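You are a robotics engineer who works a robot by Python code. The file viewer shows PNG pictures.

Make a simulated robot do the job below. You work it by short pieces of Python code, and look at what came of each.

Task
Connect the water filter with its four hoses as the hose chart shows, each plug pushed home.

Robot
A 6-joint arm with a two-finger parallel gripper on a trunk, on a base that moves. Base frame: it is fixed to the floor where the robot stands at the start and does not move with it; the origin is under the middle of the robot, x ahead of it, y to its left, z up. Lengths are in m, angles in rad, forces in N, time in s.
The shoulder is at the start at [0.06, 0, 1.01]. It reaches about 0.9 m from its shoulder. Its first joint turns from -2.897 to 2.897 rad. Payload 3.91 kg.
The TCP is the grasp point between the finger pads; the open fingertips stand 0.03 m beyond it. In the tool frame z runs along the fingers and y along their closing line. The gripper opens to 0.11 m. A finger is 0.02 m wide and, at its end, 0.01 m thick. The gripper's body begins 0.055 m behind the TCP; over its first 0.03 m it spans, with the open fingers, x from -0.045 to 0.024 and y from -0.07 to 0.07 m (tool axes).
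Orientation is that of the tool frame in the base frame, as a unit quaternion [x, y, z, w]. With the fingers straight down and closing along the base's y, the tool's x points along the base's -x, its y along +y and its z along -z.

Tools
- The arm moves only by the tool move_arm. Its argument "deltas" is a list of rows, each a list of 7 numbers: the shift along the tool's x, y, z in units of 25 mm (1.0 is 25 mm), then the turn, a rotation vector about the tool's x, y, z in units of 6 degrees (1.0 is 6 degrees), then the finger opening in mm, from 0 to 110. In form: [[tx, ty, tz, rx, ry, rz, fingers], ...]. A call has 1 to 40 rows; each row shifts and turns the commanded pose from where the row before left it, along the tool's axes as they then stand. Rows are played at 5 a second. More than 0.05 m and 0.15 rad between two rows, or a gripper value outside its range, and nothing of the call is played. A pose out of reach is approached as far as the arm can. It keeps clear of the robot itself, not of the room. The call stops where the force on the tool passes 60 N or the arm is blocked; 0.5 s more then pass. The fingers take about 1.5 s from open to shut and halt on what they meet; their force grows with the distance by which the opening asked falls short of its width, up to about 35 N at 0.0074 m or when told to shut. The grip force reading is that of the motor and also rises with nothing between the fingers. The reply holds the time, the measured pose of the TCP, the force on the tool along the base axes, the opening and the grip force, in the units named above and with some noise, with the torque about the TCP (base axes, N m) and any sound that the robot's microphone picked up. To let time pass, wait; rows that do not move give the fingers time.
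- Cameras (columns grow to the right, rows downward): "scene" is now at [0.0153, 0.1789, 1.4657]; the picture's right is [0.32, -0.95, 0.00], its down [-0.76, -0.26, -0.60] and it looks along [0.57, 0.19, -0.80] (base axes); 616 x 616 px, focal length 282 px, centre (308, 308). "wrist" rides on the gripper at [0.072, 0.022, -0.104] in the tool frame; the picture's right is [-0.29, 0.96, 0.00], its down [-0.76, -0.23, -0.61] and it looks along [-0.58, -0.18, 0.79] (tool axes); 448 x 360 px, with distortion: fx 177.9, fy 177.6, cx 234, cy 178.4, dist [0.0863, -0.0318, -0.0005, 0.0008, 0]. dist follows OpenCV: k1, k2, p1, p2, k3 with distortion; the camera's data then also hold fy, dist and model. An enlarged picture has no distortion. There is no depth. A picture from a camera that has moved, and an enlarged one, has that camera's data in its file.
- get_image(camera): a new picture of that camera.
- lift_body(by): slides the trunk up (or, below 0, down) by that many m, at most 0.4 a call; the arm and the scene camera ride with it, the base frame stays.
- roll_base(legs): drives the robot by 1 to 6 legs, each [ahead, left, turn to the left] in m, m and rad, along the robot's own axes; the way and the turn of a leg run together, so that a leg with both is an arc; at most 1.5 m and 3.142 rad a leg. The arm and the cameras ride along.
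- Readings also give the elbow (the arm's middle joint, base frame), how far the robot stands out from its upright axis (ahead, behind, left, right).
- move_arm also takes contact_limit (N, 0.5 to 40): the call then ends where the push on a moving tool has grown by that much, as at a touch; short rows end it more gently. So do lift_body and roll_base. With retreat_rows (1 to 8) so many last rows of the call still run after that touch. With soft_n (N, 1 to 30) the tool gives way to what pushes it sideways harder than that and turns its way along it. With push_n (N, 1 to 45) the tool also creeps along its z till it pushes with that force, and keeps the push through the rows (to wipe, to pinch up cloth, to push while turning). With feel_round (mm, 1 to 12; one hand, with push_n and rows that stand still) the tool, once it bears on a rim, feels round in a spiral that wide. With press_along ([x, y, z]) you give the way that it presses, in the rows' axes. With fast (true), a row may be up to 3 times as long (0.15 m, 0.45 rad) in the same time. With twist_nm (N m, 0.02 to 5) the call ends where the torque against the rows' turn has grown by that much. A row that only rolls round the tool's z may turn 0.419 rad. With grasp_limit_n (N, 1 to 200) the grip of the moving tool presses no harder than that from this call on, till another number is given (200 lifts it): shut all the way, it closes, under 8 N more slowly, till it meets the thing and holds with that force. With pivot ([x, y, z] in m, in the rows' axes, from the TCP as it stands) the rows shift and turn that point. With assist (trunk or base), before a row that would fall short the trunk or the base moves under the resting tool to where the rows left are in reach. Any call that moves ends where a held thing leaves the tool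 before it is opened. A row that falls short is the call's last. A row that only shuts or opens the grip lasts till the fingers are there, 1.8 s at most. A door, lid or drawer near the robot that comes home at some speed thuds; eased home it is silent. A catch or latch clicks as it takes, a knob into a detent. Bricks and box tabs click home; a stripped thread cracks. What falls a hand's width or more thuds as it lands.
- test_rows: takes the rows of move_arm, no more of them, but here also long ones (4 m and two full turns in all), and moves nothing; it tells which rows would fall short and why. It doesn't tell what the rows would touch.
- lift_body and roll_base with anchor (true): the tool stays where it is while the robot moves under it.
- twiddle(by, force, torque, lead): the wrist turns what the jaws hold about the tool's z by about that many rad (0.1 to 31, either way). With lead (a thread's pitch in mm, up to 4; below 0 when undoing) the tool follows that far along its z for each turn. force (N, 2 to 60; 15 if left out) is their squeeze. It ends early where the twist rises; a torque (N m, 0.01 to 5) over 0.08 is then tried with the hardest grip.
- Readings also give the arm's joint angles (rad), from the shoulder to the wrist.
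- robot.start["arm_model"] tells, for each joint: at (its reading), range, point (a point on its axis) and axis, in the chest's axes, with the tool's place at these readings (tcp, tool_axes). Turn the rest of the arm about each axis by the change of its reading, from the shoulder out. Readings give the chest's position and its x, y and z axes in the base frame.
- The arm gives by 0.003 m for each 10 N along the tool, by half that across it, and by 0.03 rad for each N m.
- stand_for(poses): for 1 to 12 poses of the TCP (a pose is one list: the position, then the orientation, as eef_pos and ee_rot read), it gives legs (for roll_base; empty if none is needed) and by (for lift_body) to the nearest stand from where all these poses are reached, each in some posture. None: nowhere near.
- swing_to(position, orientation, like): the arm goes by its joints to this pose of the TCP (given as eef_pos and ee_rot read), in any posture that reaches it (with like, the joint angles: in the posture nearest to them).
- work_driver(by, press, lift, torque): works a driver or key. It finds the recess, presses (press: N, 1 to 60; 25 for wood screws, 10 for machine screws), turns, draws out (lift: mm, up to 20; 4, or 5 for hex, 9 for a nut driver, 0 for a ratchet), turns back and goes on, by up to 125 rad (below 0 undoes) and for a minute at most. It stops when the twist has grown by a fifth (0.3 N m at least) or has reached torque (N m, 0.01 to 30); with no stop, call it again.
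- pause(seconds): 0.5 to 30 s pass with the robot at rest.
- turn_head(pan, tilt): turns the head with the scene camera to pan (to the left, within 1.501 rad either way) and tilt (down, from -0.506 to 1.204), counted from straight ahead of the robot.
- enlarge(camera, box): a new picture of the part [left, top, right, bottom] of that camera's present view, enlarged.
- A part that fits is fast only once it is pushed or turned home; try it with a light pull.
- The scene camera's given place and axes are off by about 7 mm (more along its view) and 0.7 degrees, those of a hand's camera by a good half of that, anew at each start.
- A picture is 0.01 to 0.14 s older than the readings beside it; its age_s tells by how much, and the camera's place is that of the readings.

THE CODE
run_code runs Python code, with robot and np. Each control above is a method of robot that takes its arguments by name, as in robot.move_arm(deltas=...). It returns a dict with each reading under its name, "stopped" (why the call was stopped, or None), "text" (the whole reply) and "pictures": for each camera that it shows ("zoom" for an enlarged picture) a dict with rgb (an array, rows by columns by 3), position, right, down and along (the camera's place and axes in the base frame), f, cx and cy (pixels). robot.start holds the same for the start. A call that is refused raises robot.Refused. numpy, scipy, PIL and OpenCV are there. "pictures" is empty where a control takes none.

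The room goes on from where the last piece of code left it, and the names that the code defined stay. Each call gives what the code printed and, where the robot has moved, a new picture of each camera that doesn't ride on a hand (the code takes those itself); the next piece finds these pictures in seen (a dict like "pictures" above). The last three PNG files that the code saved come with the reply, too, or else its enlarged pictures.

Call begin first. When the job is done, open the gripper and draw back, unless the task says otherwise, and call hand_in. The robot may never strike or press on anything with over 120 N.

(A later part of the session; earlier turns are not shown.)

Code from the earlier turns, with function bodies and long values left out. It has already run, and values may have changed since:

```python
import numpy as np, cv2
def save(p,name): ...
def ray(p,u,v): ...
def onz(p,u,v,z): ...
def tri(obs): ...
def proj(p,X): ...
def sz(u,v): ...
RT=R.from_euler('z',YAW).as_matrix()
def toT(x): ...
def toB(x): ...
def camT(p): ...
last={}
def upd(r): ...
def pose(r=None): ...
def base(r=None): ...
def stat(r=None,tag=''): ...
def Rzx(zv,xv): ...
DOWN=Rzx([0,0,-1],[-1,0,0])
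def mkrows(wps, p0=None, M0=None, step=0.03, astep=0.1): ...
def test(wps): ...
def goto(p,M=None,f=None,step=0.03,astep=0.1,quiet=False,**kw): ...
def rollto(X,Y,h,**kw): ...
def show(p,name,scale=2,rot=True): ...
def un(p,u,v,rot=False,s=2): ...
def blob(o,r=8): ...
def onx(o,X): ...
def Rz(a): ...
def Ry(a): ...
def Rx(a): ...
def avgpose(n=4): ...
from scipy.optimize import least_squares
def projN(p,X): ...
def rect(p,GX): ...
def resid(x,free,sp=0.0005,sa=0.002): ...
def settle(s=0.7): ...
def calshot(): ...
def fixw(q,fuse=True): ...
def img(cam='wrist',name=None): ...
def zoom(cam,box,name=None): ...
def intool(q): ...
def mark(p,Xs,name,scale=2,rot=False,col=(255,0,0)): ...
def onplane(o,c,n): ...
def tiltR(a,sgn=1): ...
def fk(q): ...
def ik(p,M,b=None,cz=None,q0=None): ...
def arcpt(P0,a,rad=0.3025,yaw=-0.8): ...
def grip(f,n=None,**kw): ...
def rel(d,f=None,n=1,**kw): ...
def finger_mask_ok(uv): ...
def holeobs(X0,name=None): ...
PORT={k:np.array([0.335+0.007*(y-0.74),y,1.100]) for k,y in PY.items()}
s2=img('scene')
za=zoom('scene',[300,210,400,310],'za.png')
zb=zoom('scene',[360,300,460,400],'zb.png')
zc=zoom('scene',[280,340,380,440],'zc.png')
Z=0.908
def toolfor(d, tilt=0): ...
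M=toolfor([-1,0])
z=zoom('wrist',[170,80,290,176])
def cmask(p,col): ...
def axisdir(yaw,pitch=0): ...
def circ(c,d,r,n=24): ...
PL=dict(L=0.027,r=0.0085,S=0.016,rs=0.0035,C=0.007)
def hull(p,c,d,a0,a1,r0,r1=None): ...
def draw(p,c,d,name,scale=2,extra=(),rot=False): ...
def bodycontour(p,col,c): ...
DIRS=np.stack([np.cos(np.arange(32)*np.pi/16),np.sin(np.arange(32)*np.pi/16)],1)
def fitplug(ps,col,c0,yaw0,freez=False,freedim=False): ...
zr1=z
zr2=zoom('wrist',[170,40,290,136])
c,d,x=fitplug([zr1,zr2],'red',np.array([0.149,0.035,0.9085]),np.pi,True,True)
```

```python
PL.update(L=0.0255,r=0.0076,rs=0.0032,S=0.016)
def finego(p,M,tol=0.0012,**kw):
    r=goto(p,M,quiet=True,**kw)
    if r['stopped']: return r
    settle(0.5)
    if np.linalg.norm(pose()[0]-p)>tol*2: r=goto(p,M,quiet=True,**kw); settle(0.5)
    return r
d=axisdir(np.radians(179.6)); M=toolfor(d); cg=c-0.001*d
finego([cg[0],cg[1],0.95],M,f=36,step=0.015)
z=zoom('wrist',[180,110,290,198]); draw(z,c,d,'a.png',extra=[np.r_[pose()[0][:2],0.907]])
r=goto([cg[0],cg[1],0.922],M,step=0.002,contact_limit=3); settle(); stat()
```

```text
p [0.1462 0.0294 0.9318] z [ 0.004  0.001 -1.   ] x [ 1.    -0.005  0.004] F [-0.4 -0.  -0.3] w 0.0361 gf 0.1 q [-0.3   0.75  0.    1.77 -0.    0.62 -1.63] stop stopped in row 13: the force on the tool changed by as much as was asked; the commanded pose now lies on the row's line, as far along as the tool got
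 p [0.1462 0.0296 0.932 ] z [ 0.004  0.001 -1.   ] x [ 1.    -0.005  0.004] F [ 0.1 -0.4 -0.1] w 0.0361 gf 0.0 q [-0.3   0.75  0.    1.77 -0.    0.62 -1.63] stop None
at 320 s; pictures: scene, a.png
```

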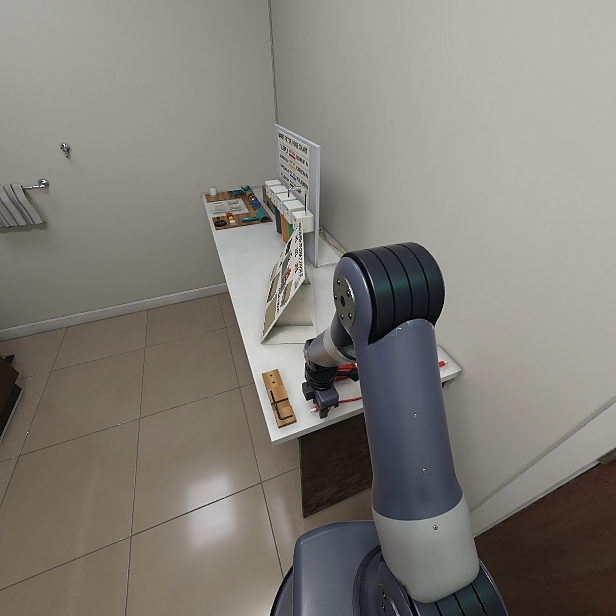

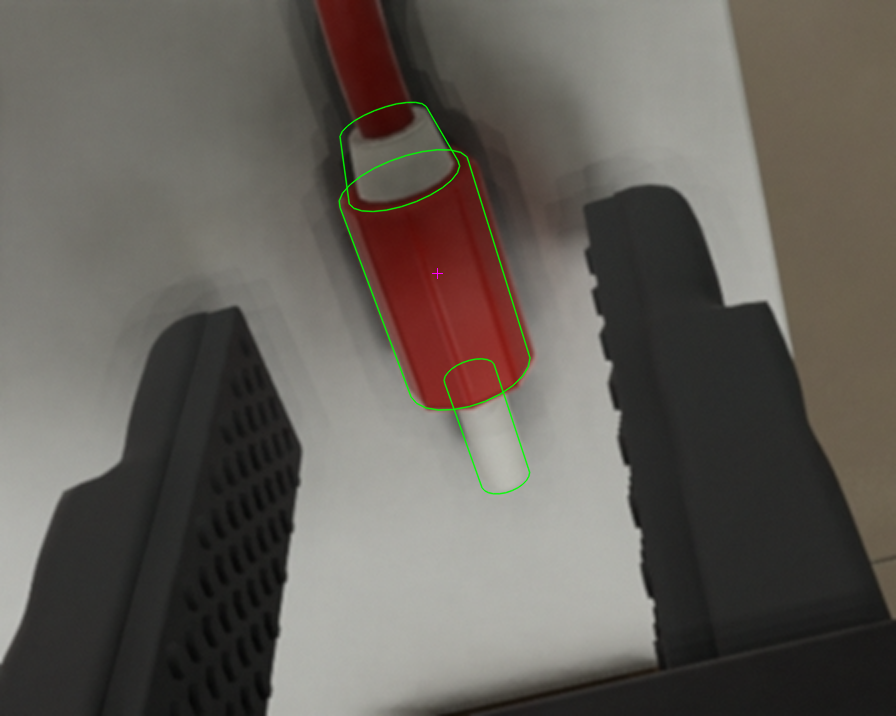

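```python
HB=[185,115,285,195]
grip(0,6); settle(); stat()
h0=zoom('wrist',HB)
p,M=pose(); ct=M.T@(c-p); print('plug in tool',ct)
draw(intool(h0),np.array([ct[0],0,ct[2]]),np.array([-1.,0,0]),'a.png')
rel([0.01,0,0.06],n=6); settle(); stat()
h1=zoom('wrist',HB); draw(intool(h1),np.array([ct[0],0,ct[2]]),np.array([-1.,0,0]),'b.png')
```

```text
p [0.1462 0.0294 0.9319] z [ 0.004 -0.001 -1.   ] x [ 1.    -0.007  0.004] F [ 0.1  0.4 -0.7] w 0.0145 gf 34.3 q [-0.3   0.75  0.    1.77 -0.01  0.62 -1.63] stop None
plug in tool [-0.0001 -0.0003  0.0249]
 p [0.1575 0.0309 0.9904] z [ 0.002 -0.001 -1.   ] x [ 1.    -0.005  0.002] F [-0.7 -0.   0. ] w 0.0145 gf 34.2 q [-0.28  0.61  0.    1.75 -0.    0.78 -1.66] stop None
at 325 s; pictures: scene, a.png, b.png
```

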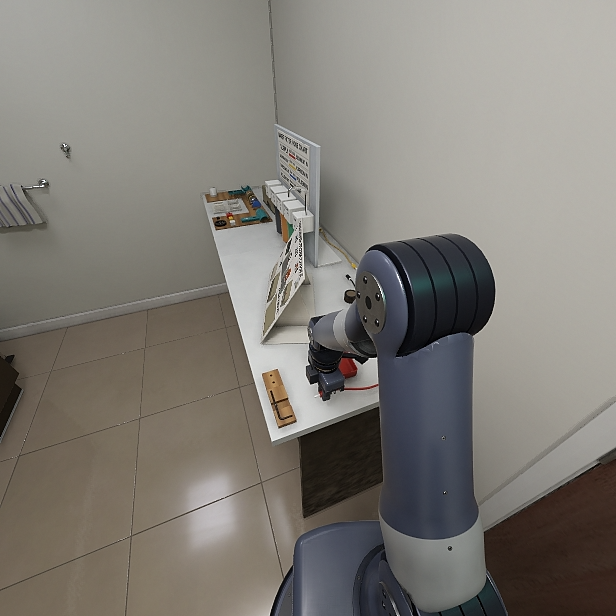

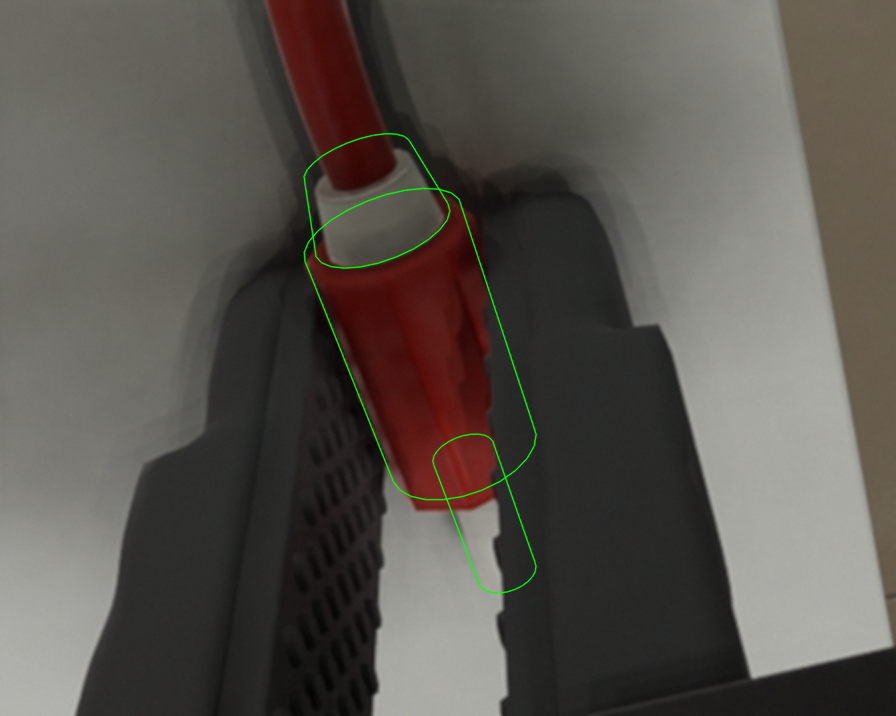

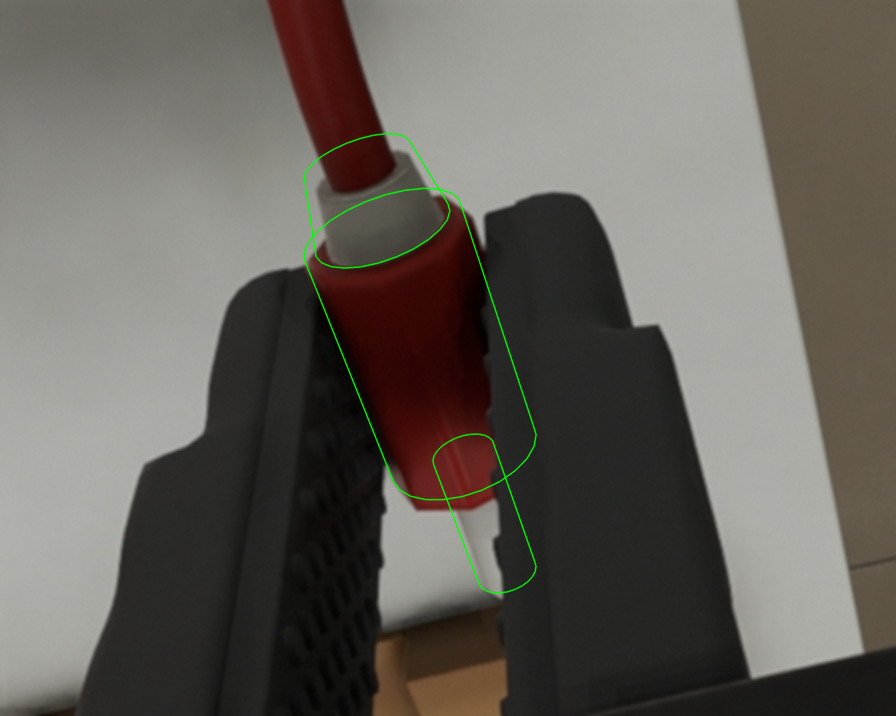

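```python
M=toolfor([-1,0])
goto([0.25,0.05,1.16],M,step=0.015)
s_=img('scene','a.png')
M2=Rx(20)@M
print(ik([0.28,0.0,1.37],M2))
goto([0.30,0.02,1.28],M2,step=0.012)
goto([0.28,0.0,1.37],M2,step=0.012)
settle(1.5); show(img('wrist'),'w.png',rot=False)
```

```text
p [0.2492 0.0508 1.1597] z [ 0.001 -0.002 -1.   ] x [ 1.    -0.     0.001] F [0.1 0.3 0.5] w 0.0145 gf 34.1 q [-0.07  0.42  0.    1.42 -0.    1.3  -1.87] stop None
(array([ 0.12,  0.1 ,  0.  ,  1.21,  0.16,  1.52, -2.05]), 0.0, array([ 0.122, -0.362,  1.505]), array([ 0.28 , -0.07 ,  1.563]))
 p [0.3002 0.019  1.2792] z [-0.001  0.342 -0.94 ] x [1.    0.004 0.001] F [ 0.1 -0.6 -1.6] w 0.0144 gf 34.4 q [ 0.15  0.16  0.    1.42  0.18  1.26 -2.12] stop None
 p [0.28   0.001  1.3718] z [ 0.     0.341 -0.94 ] x [1.    0.002 0.001] F [-0.5  0.1 -0.2] w 0.0144 gf 34.1 q [ 0.12  0.1   0.    1.2   0.17  1.53 -2.05] stop None
at 335 s; pictures: scene, a.png, w.png
```

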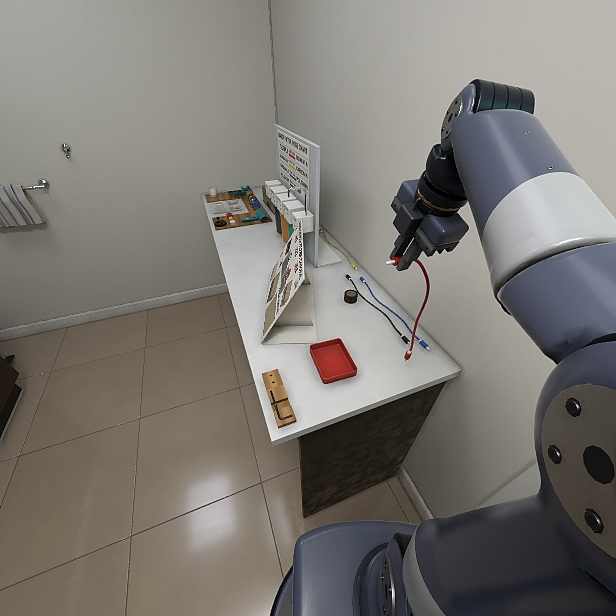

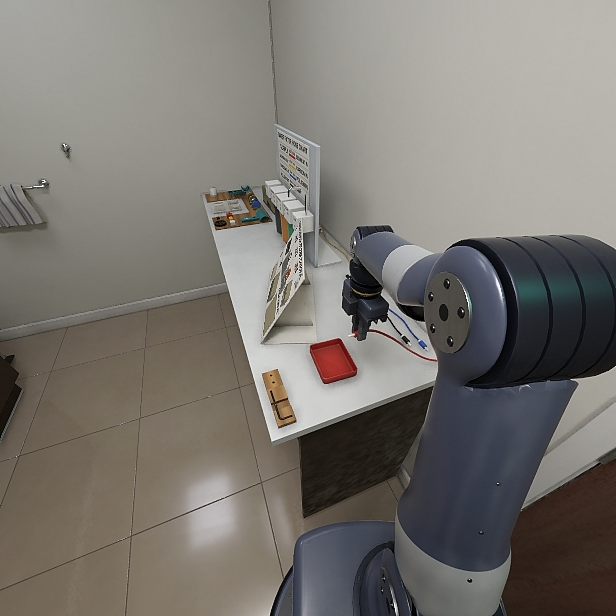

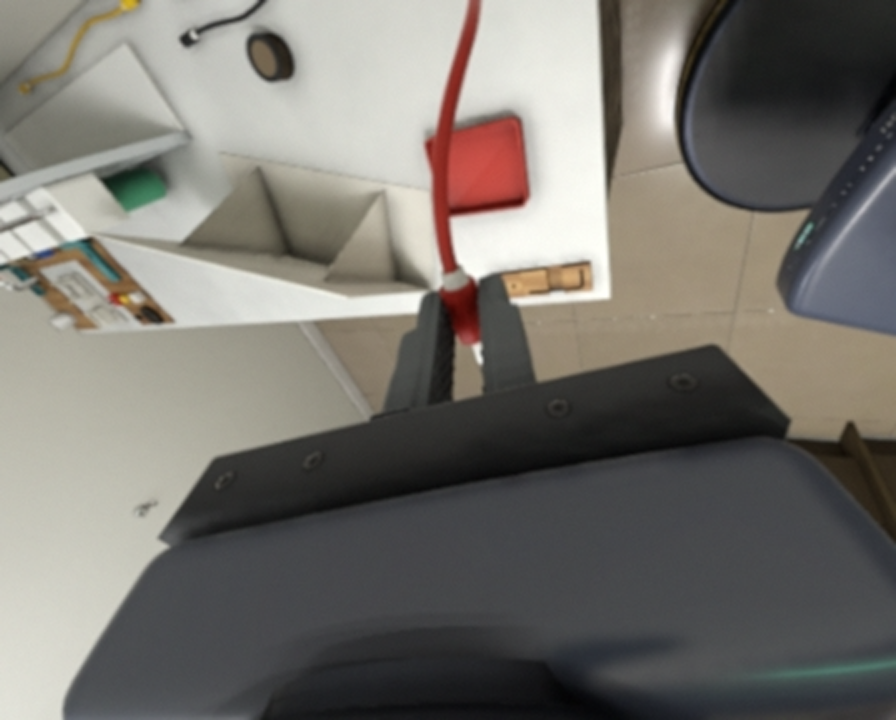

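```python
rollto(-0.55,-0.40,1.2)
rollto(-0.60,1.09,1.2)
upd(robot.roll_base(legs=[[0,0,-1.2]])); print(base()); stat()
b=base()
robot.turn_head(pan=-0.3,tilt=0.6)
Mv=Rx(35)@Rz(20)@DOWN
goto([b[0]+0.33,b[1],1.36],Rz(90)@DOWN,step=0.015,astep=0.06)
goto([b[0]+0.33,b[1],1.33],Rz(30)@DOWN,step=0.015,astep=0.06)
settle(1.5)
```

```text
base [-0.5491 -0.3975  1.2006] None
base [-0.5901  1.0826  1.2066] None
[-0.5915  1.0858  0.0086]
 p [-0.1291  1.0748  1.3711] z [ 0.315  0.129 -0.94 ] x [ 0.372 -0.928 -0.002] F [ 0.7  0.  -0.9] w 0.0145 gf 34.8 q [ 0.12  0.1   0.    1.21  0.16  1.53 -2.05] stop None
 p [-0.2618  1.0845  1.3618] z [ 0.003  0.001 -1.   ] x [ 0.    -1.    -0.001] F [ 0.1 -0.4 -1. ] w 0.0145 gf 34.0 q [ 0.02 -0.09  0.    1.38  0.    1.86 -1.58] stop None
 p [-0.2602  1.0876  1.3273] z [ 0.001 -0.006 -1.   ] x [-0.863 -0.505  0.002] F [ 0.4 -0.3 -0.1] w 0.0145 gf 34.7 q [ 0.   -0.1   0.    1.48 -0.    1.76 -0.52] stop None
at 362 s; pictures: scene
```

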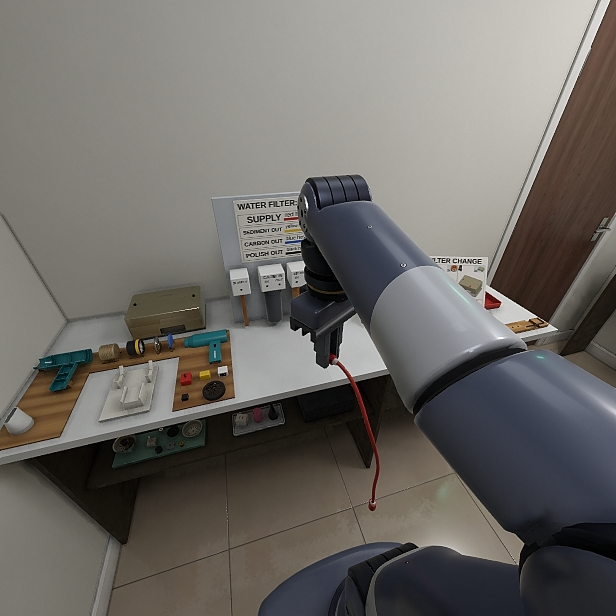

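```python
sc_=img('scene'); cam=sc_['position']; print(cam)
P=np.array([-0.17,1.17,1.33]); v=P-cam; yaw=np.degrees(np.arctan2(v[1],v[0]))+90
goto(P,Rz(yaw)@DOWN,step=0.015,astep=0.06); settle(1.5)
def sidelook(name='side.png',half=22):
    p,M=pose(); s_=img('scene'); uv=proj(s_,p+0.02*M[:,2])
    z=zoom('scene',[uv[0]-50,uv[1]-50,uv[0]+50,uv[1]+50])
    return z,p,M
z,p,M=sidelook()
tips=[p+M@np.array([x,y,zz]) for x in (-0.009,0.009) for y in (-0.0175,0.0175) for zz in (0.03,)]
draw(z,p+M@np.array([0,0,0.024]),-M[:,0],'a.png',scale=2,extra=tips); save(z,'b.png')
```

```text
[-0.5607  1.2104  1.6241]
 p [-0.1682  1.1702  1.3296] z [ 0.007  0.    -1.   ] x [-0.106 -0.994 -0.001] F [ 0.4  0.1 -0.5] w 0.0144 gf 34.5 q [-0.22  0.18  0.    1.21 -0.    1.75 -1.24] stop None
at 369 s; pictures: scene, a.png, b.png
```

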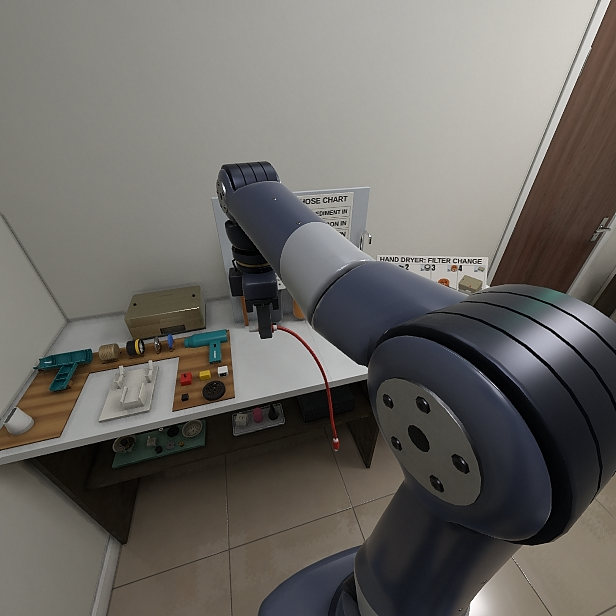

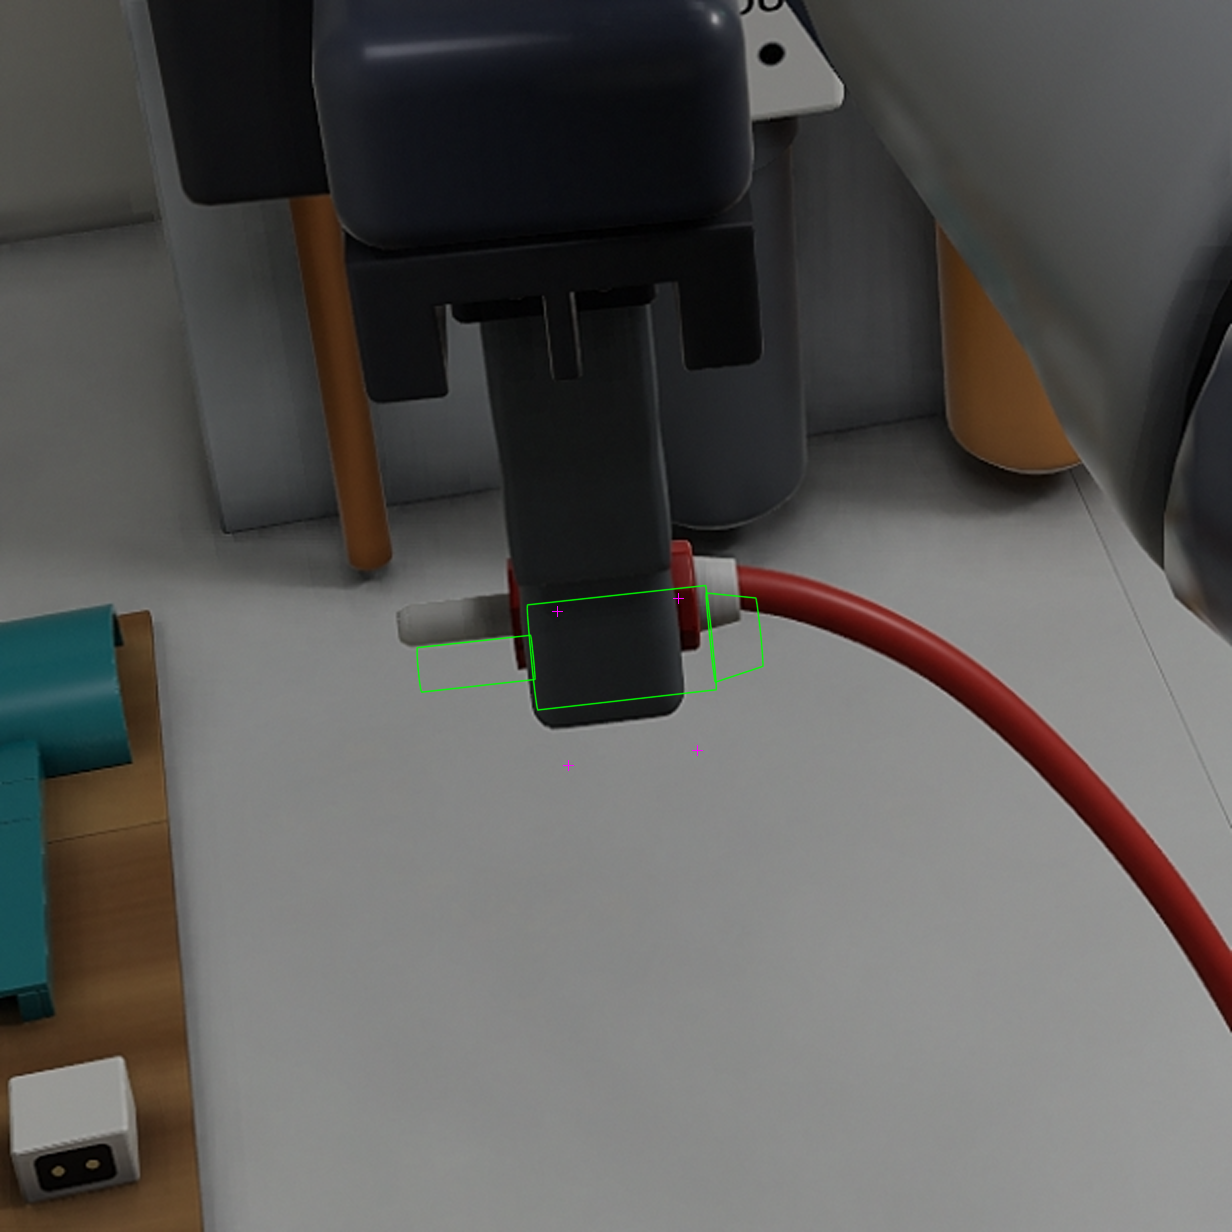

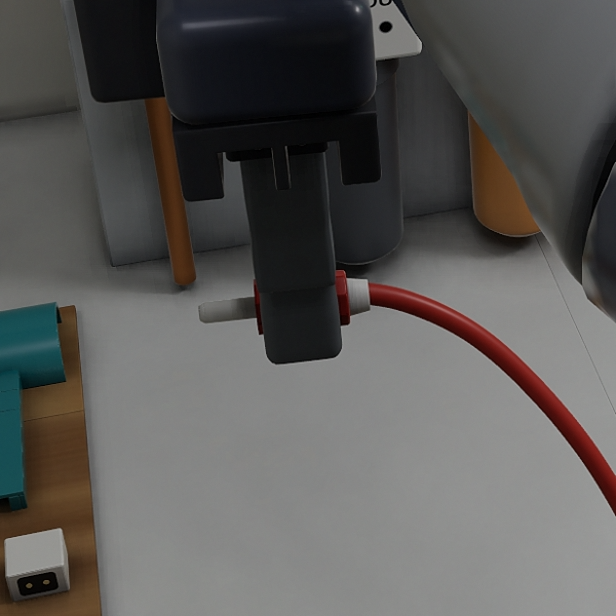

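```python
s_=camT(seen['scene']); p,M=pose()
print('far tip',M.T@(onplane((s_,336,449),p,M[:,1])-p))
robot.turn_head(pan=0,tilt=0.7)
b=base()
Mh=Rz(45)@DOWN
goto([b[0]+0.40,b[1],1.35],Mh,step=0.015,astep=0.06)
rollto(-0.33,1.05,0.0)
print(ik([0.20,1.02,1.33],Mh))
goto([0.19,1.0,1.33],Mh,step=0.01,astep=0.06); settle(1.5)
```

```text
far tip [ 0.1508 -0.      0.4523]
 p [-0.1917  1.0857  1.3522] z [ 0.004 -0.002 -1.   ] x [-0.706 -0.708 -0.001] F [ 0.  -0.2  0.2] w 0.0144 gf 33.9 q [ 0.01  0.09  0.    1.23 -0.    1.81 -0.78] stop None
base [-0.3241  1.0482  0.0086] None
(array([ 0.07,  0.45,  0.  ,  0.86, -0.  ,  1.82, -0.85]), 0.0, array([-0.132,  1.04 ,  1.48 ]), array([0.2  , 1.02 , 1.535]))
 p [0.1902 1.0009 1.3288] z [ 0.004 -0.002 -1.   ] x [-0.709 -0.705 -0.001] F [ 0.2 -0.4  0.6] w 0.0144 gf 34.3 q [ 0.12  0.42  0.    0.91 -0.    1.81 -0.89] stop None
at 390 s; pictures: scene
```

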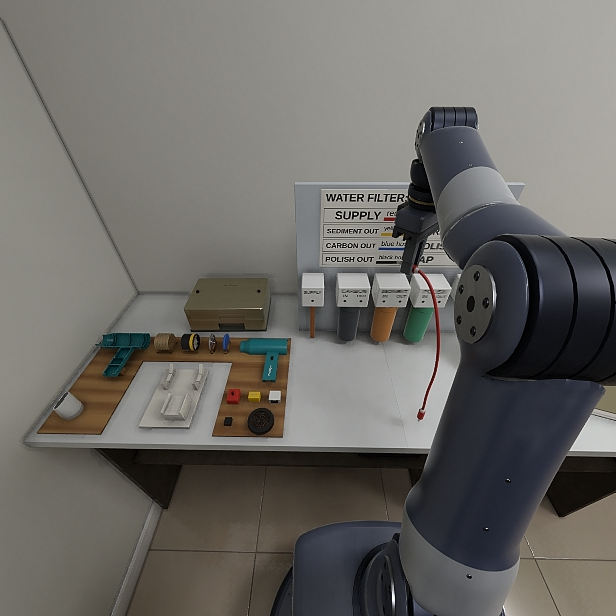

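```python
goto([0.21,1.03,1.27],Rz(42)@DOWN,step=0.008,astep=0.04); settle(); img('scene','a.png')
goto([0.25,1.12,1.19],Rz(30)@DOWN,step=0.008,astep=0.04); settle(); img('scene','b.png')
MI=Rz(-0.4)@DOWN
goto([0.285,1.193,1.126],MI,step=0.008,astep=0.04); settle()
show(img('wrist'),'w.png',rot=False)
```

```text
p [0.2095 1.0285 1.273 ] z [-0.006  0.005 -1.   ] x [-0.741 -0.671  0.001] F [ 0.3 -0.2 -0.5] w 0.0144 gf 34.6 q [ 0.06  0.47  0.    1.01  0.    1.66 -0.78] stop None
 p [0.2487 1.1191 1.188 ] z [-0.    -0.007 -1.   ] x [-0.864 -0.503  0.004] F [-0.6 -0.4 -0.2] w 0.0144 gf 34.3 q [-0.13  0.62  0.    1.05 -0.    1.48 -0.39] stop None
 p [0.2851 1.1953 1.1265] z [ 0.003  0.005 -1.   ] x [-1.     0.011 -0.003] F [-0.1 -0.5 -0.6] w 0.0144 gf 34.4 q [-0.25  0.8   0.    0.93  0.    1.41  0.27] stop None
at 405 s; pictures: scene, a.png, b.png, w.png
```

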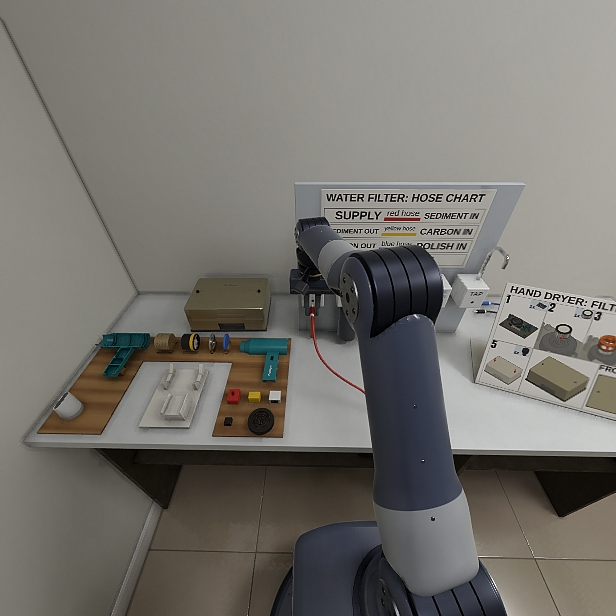

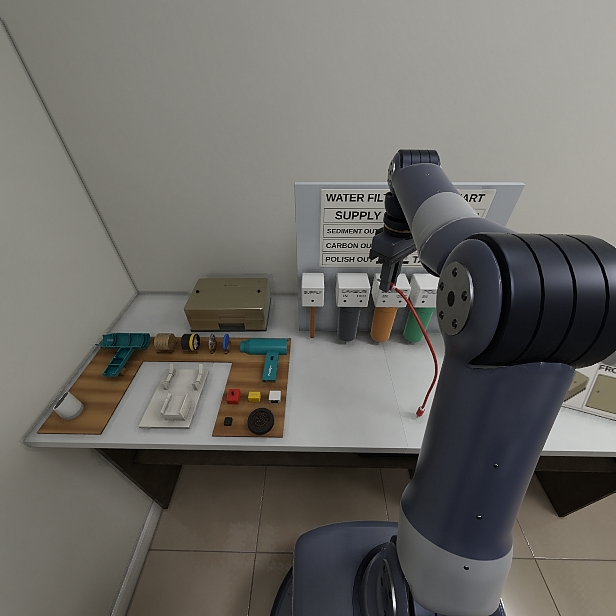

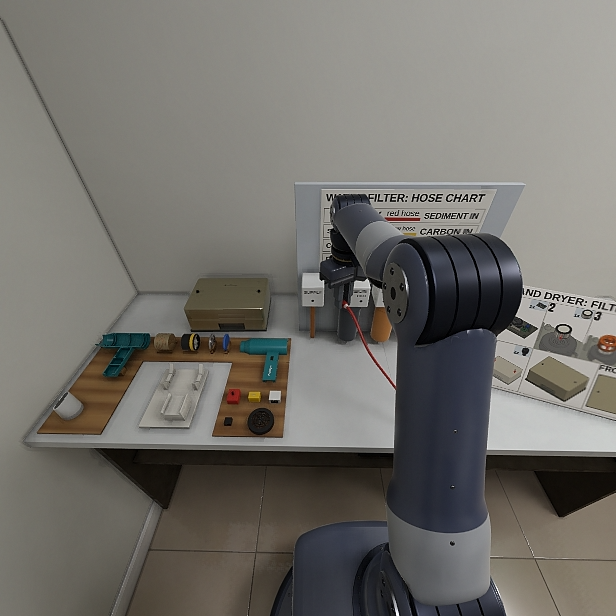

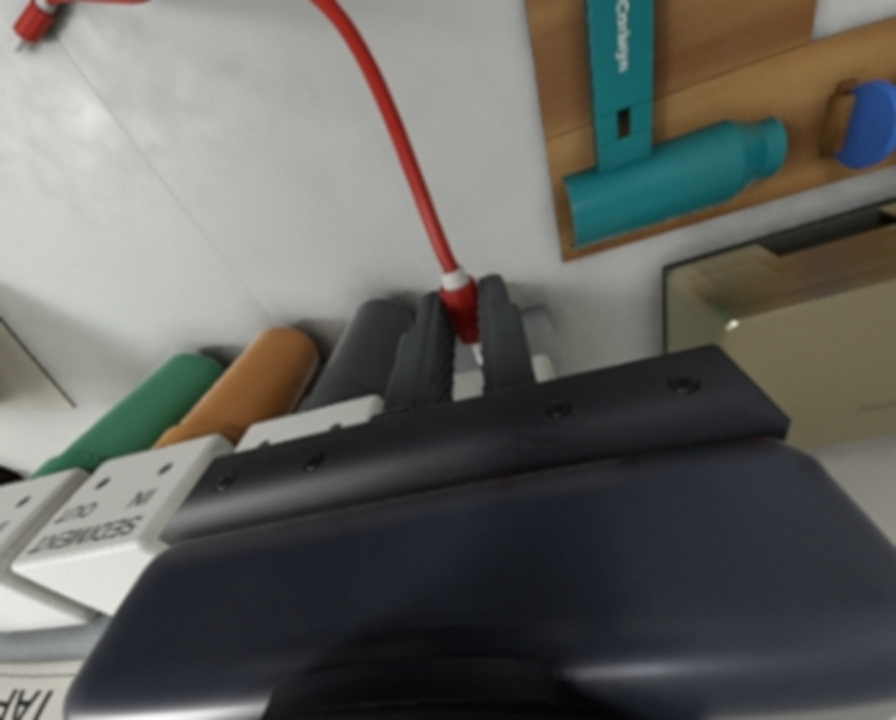

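```python
tip=np.array([-0.0285,0.0005,0.024]); DI=Rz(-0.4)@np.array([1.,0,0])
def prepos(k,gap,M=None,tip_=None):
    M=MI if M is None else M; t=tip if tip_ is None else tip_
    return PORT[k]-gap*DI-M@t
def look2(k,tip_=None,sc=True):
    t=tip if tip_ is None else tip_
    z=zoom('wrist',[200,135,275,195]); p,M=z['p'],z['M']
    print('tip-port mm',((p+M@t-PORT[k])*1000).round(1))
    draw(z,p+M@t-(PL['S']+PL['L']/2)*DI,DI,'a.png',extra=[PORT[k]])
    if sc:
        s_=img('scene'); uv=proj(s_,PORT[k]); zs=zoom('scene',[uv[0]-35,uv[1]-35,uv[0]+35,uv[1]+35],'b.png')
    return z
finego(prepos('SUP',0.004),MI,step=0.004,contact_limit=3); settle(); stat()
z=look2('SUP')
```

```text
p [0.3061 1.1922 1.1247] z [ 0.003  0.005 -1.   ] x [-1.     0.011 -0.003] F [-0.3 -0.4 -0.3] w 0.0144 gf 33.9 q [-0.23  0.86  0.    0.83  0.    1.45  0.25] stop None
tip-port mm [-2.7 -0.5  0.3]
at 408 s; pictures: scene, a.png, b.png
```

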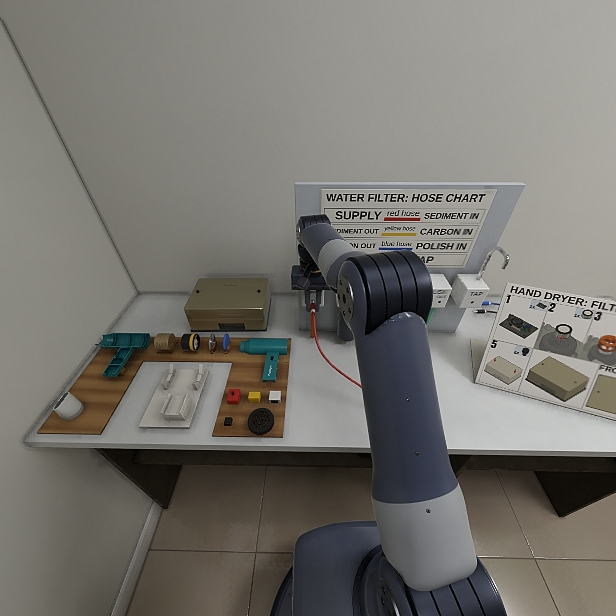

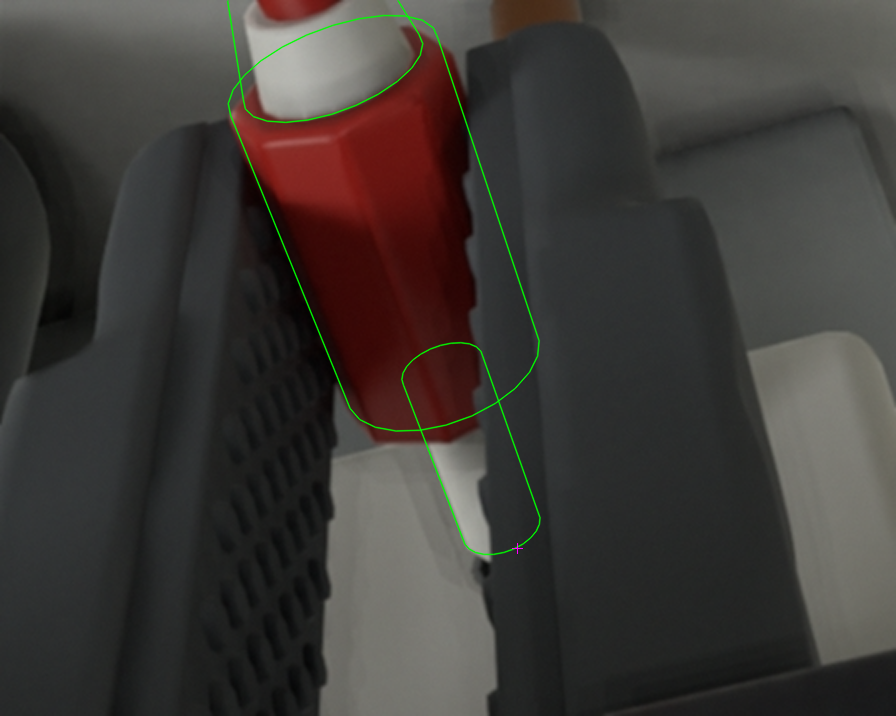

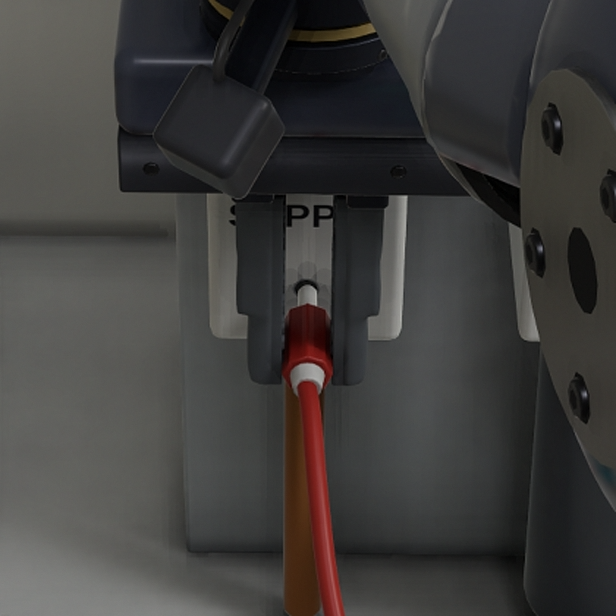

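```python
def depth(k,tip_=None):
    p,M=pose(); return ((p+M@(tip if tip_ is None else tip_)-PORT[k])*1000).round(1)
def force(): return (RT.T@np.array(last['force'])).round(1)
def snd(r):
    return [l for l in r['text'].split('\n') if any(w in l.lower() for w in ('sound','click','heard','thud','micro'))]
r=rel(DI*0.010+[0,0.0004,0],n=10,contact_limit=4); print(r['stopped'],depth('SUP'),force(),snd(r))
settle(); print(depth('SUP'),force()); z=look2('SUP')
```

```text
stopped in row 8: the force on the tool changed by as much as was asked; the commanded pose now lies on the row's line, as far along as the tool got [ 1.  -2.1 -1.1] [-1.5 -0.  -0.5] []
[ 1.  -2.2 -1.1] [-1.1  0.4  0.4]
tip-port mm [ 0.8 -1.6 -0.2]
at 411 s; pictures: scene, a.png, b.png
```

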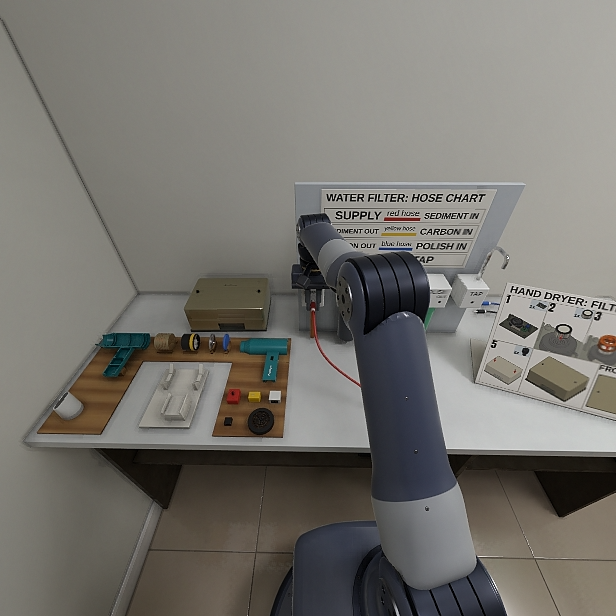

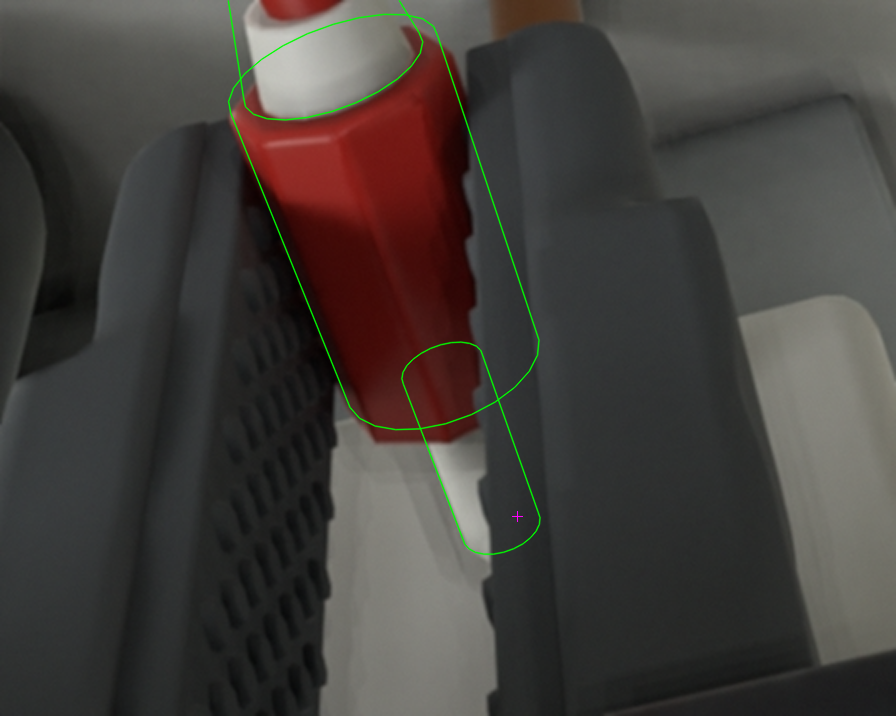

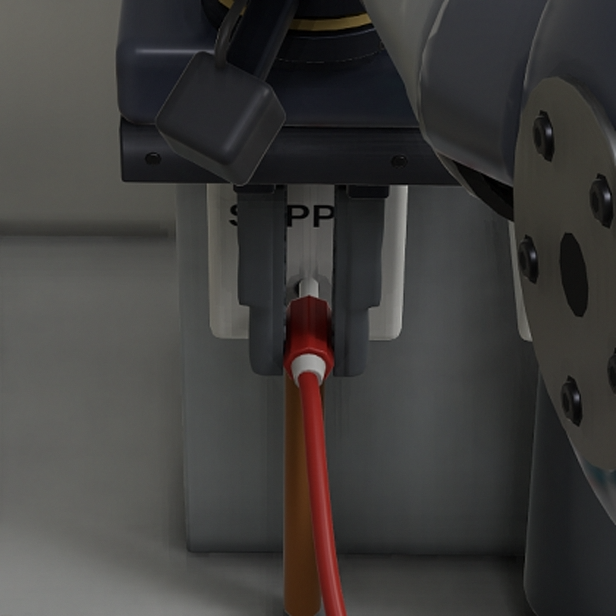

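```python
rel(-DI*0.002,n=1); rel([0,0.0014,-0.0015],n=1); settle()
print(depth('SUP')); z=look2('SUP'); import shutil; shutil.copy('b.png','c.png')
r=rel(DI*0.008,n=8,contact_limit=4); print(r['stopped'],depth('SUP'),force(),snd(r))
settle(); print(depth('SUP'),force()); z=look2('SUP')
```

```text
[-1.5  0.4  0.3]
tip-port mm [-0.3  0.  -1. ]
stopped in row 8: the force on the tool changed by as much as was asked; the commanded pose now lies on the row's line, as far along as the tool got [ 5.8 -0.5 -3.5] [-0.3 -1.8 -2.2] []
[ 5.7 -0.5 -3.5] [ 0.3 -2.  -0.5]
tip-port mm [ 5.9 -0.6 -2.7]
at 416 s; pictures: scene, c.png, a.png, b.png
```

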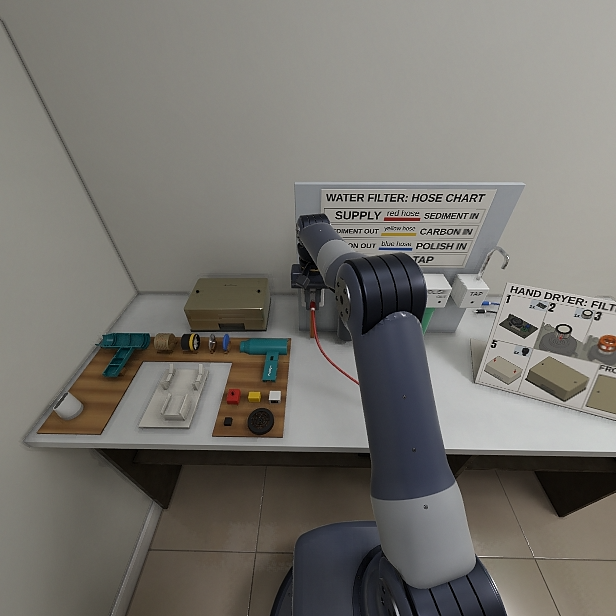

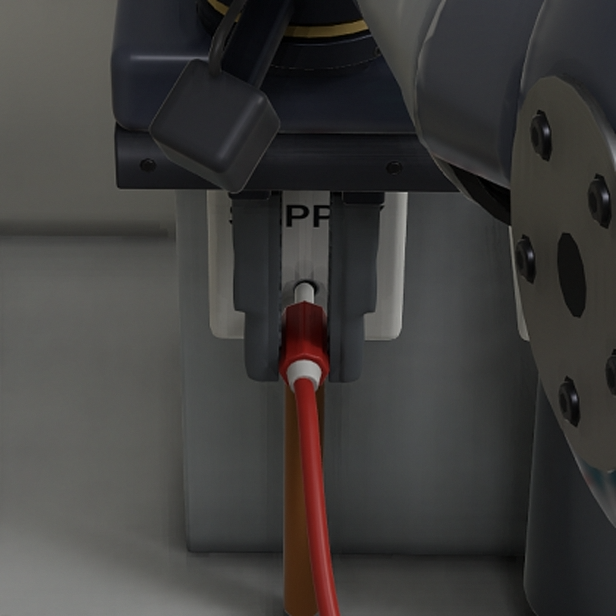

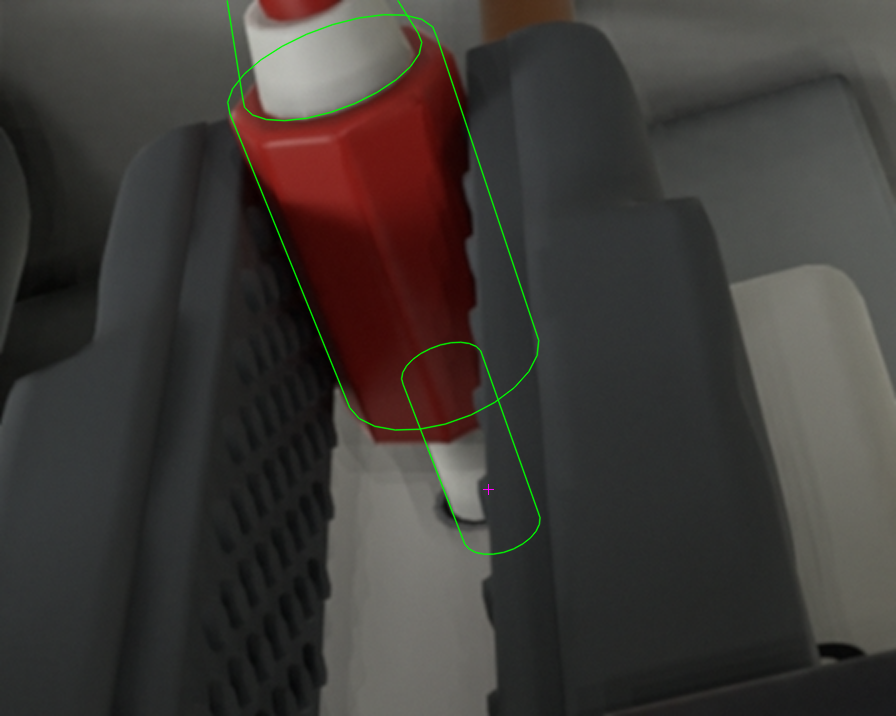

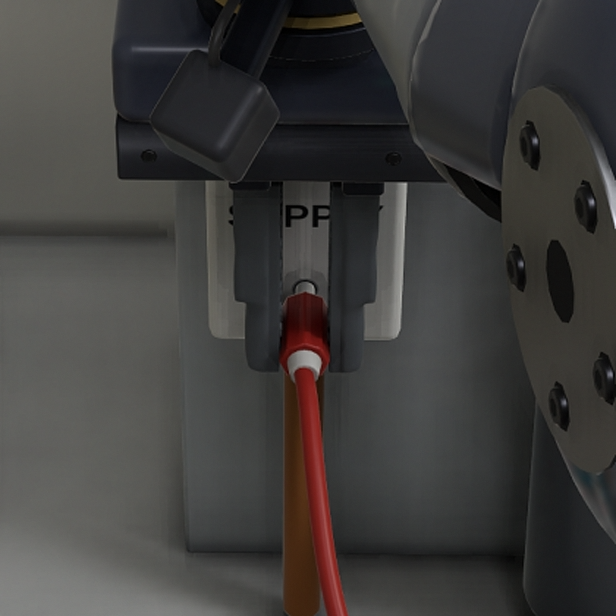

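```python
rel([0,-0.0004,0]); 
for i in range(7):
    r=rel(DI*0.002,n=2,contact_limit=18); print(depth('SUP'),force(),snd(r),r['stopped'])
    if r['stopped'] or force()[0]<-22: break
settle(); print(depth('SUP'),force()); z=look2('SUP'); print(r['text'])
```

```text
[ 5.8 -0.5 -3.4] [-3.1 -1.3 -1.9] [] None
[ 7.5 -0.2 -1.2] [-3.3 -0.2 -2.3] [] None
[ 9.  -0.7 -2.2] [-3.1 -2.  -0.3] [] None
[10.  -0.4 -2.4] [-4.1  0.3 -0.4] [] None
[11.5 -1.3 -2.2] [-7.1 -0.5 -0.9] [] None
[11.1 -0.5 -1.7] [-11.3  -1.4  -2.3] [] None
[12.2 -0.1 -2.8] [-13.3  -0.6  -2.1] [] None
[14.3 -0.9 -2.1] [-9.7 -1.4 -1.6]
tip-port mm [14.5 -1.  -2. ]
clock: 420.7
eef_pos: [1.0504, 1.2948, 1.1217]
ee_rot: [0.264, 0.964, 0.002, -0.008]
force: [-11.8, 6.1, -2.1]
ft_torque: [0.15, 0.25, -0.03]
gripper_width: 0.0144
grasp_force: 34.3
joint angles: [-0.227, 0.934, 0.0, 0.705, 0.003, 1.52, 0.246]
elbow: [0.7324, 1.3831, 1.3793]
joints allow a turn about the tool's z of: [2.618, -3.142]
trunk travel left (down, up): [-0.58, 0.01]
robot x, y, heading: [0.4184, 1.4927, -0.515]
stands out: [0.699, 0.296, 0.296, 0.296]
chest position: [0.4186, 1.4937, 1.1395]
chest axes: [[0.8707, -0.4918, 0.0001], [0.4918, 0.8707, -0.0006], [0.0002, 0.0006, 1.0]]
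head pan, tilt: [-0.002, 0.7]
at 422 s; pictures: scene, a.png, b.png
```

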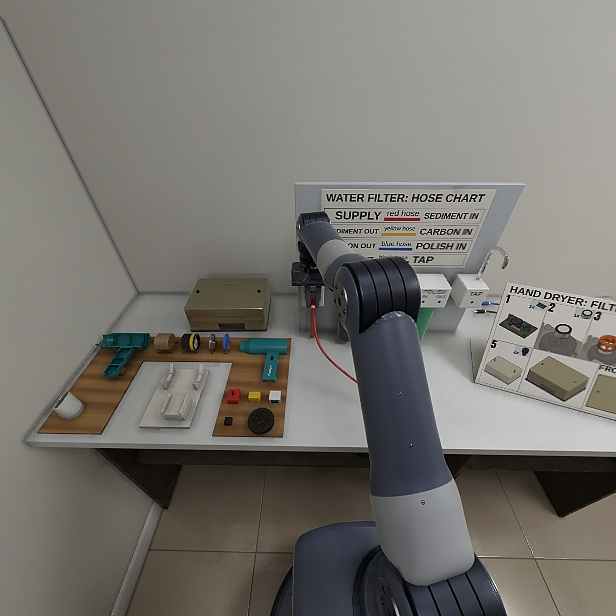

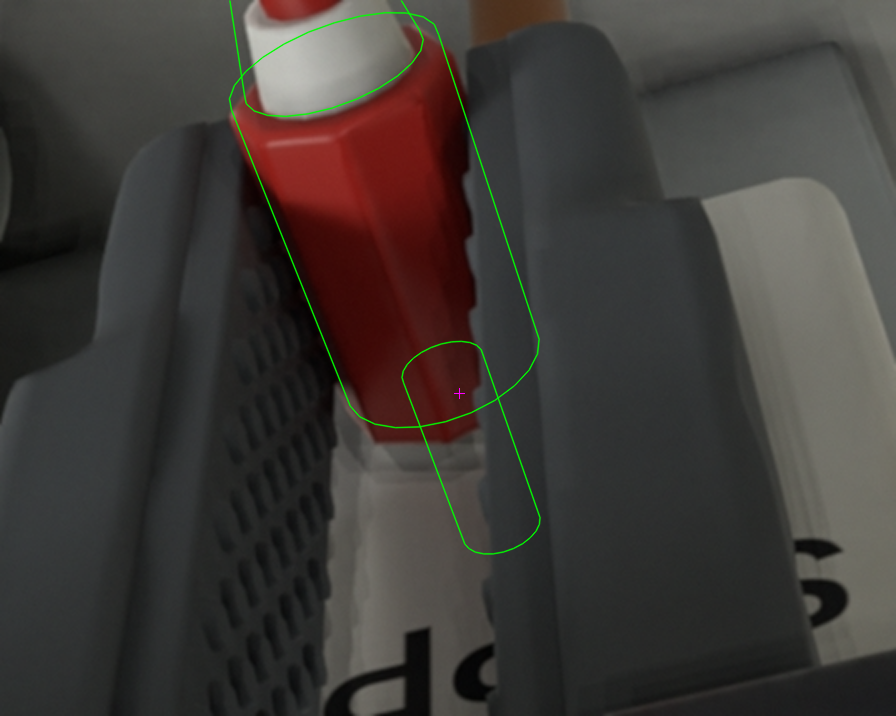

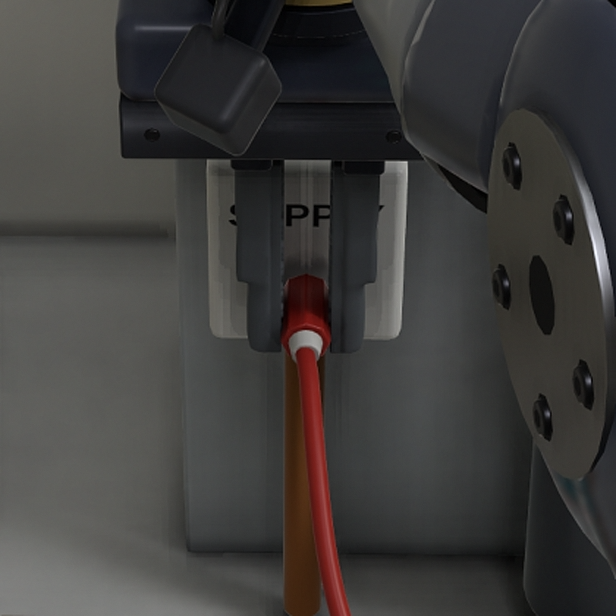

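```python
for i in range(8):
    r=rel(DI*0.0015,n=2); s_=snd(r); r2=settle(0.6); print(depth('SUP'),force(),s_,snd(r2),r['stopped'])
    if r['stopped'] or force()[0]<-22: break
z=look2('SUP')
```

```text
[16.3 -0.7 -2.8] [-9.4 -1.3  0.5] ['heard: snap'] [] None
[17.4 -1.2 -1.4] [-13.8  -0.8   0.3] [] [] None
[17.5 -1.1 -1.5] [-16.1  -1.   -0.5] [] [] None
[17.4 -1.  -1.4] [-20.5  -1.5  -0.2] [] [] None
[17.4 -1.1 -1.6] [-22.8  -2.1  -2.8] [] [] None
tip-port mm [16.9 -1.3 -1.7]
at 428 s; pictures: scene, a.png, b.png
```

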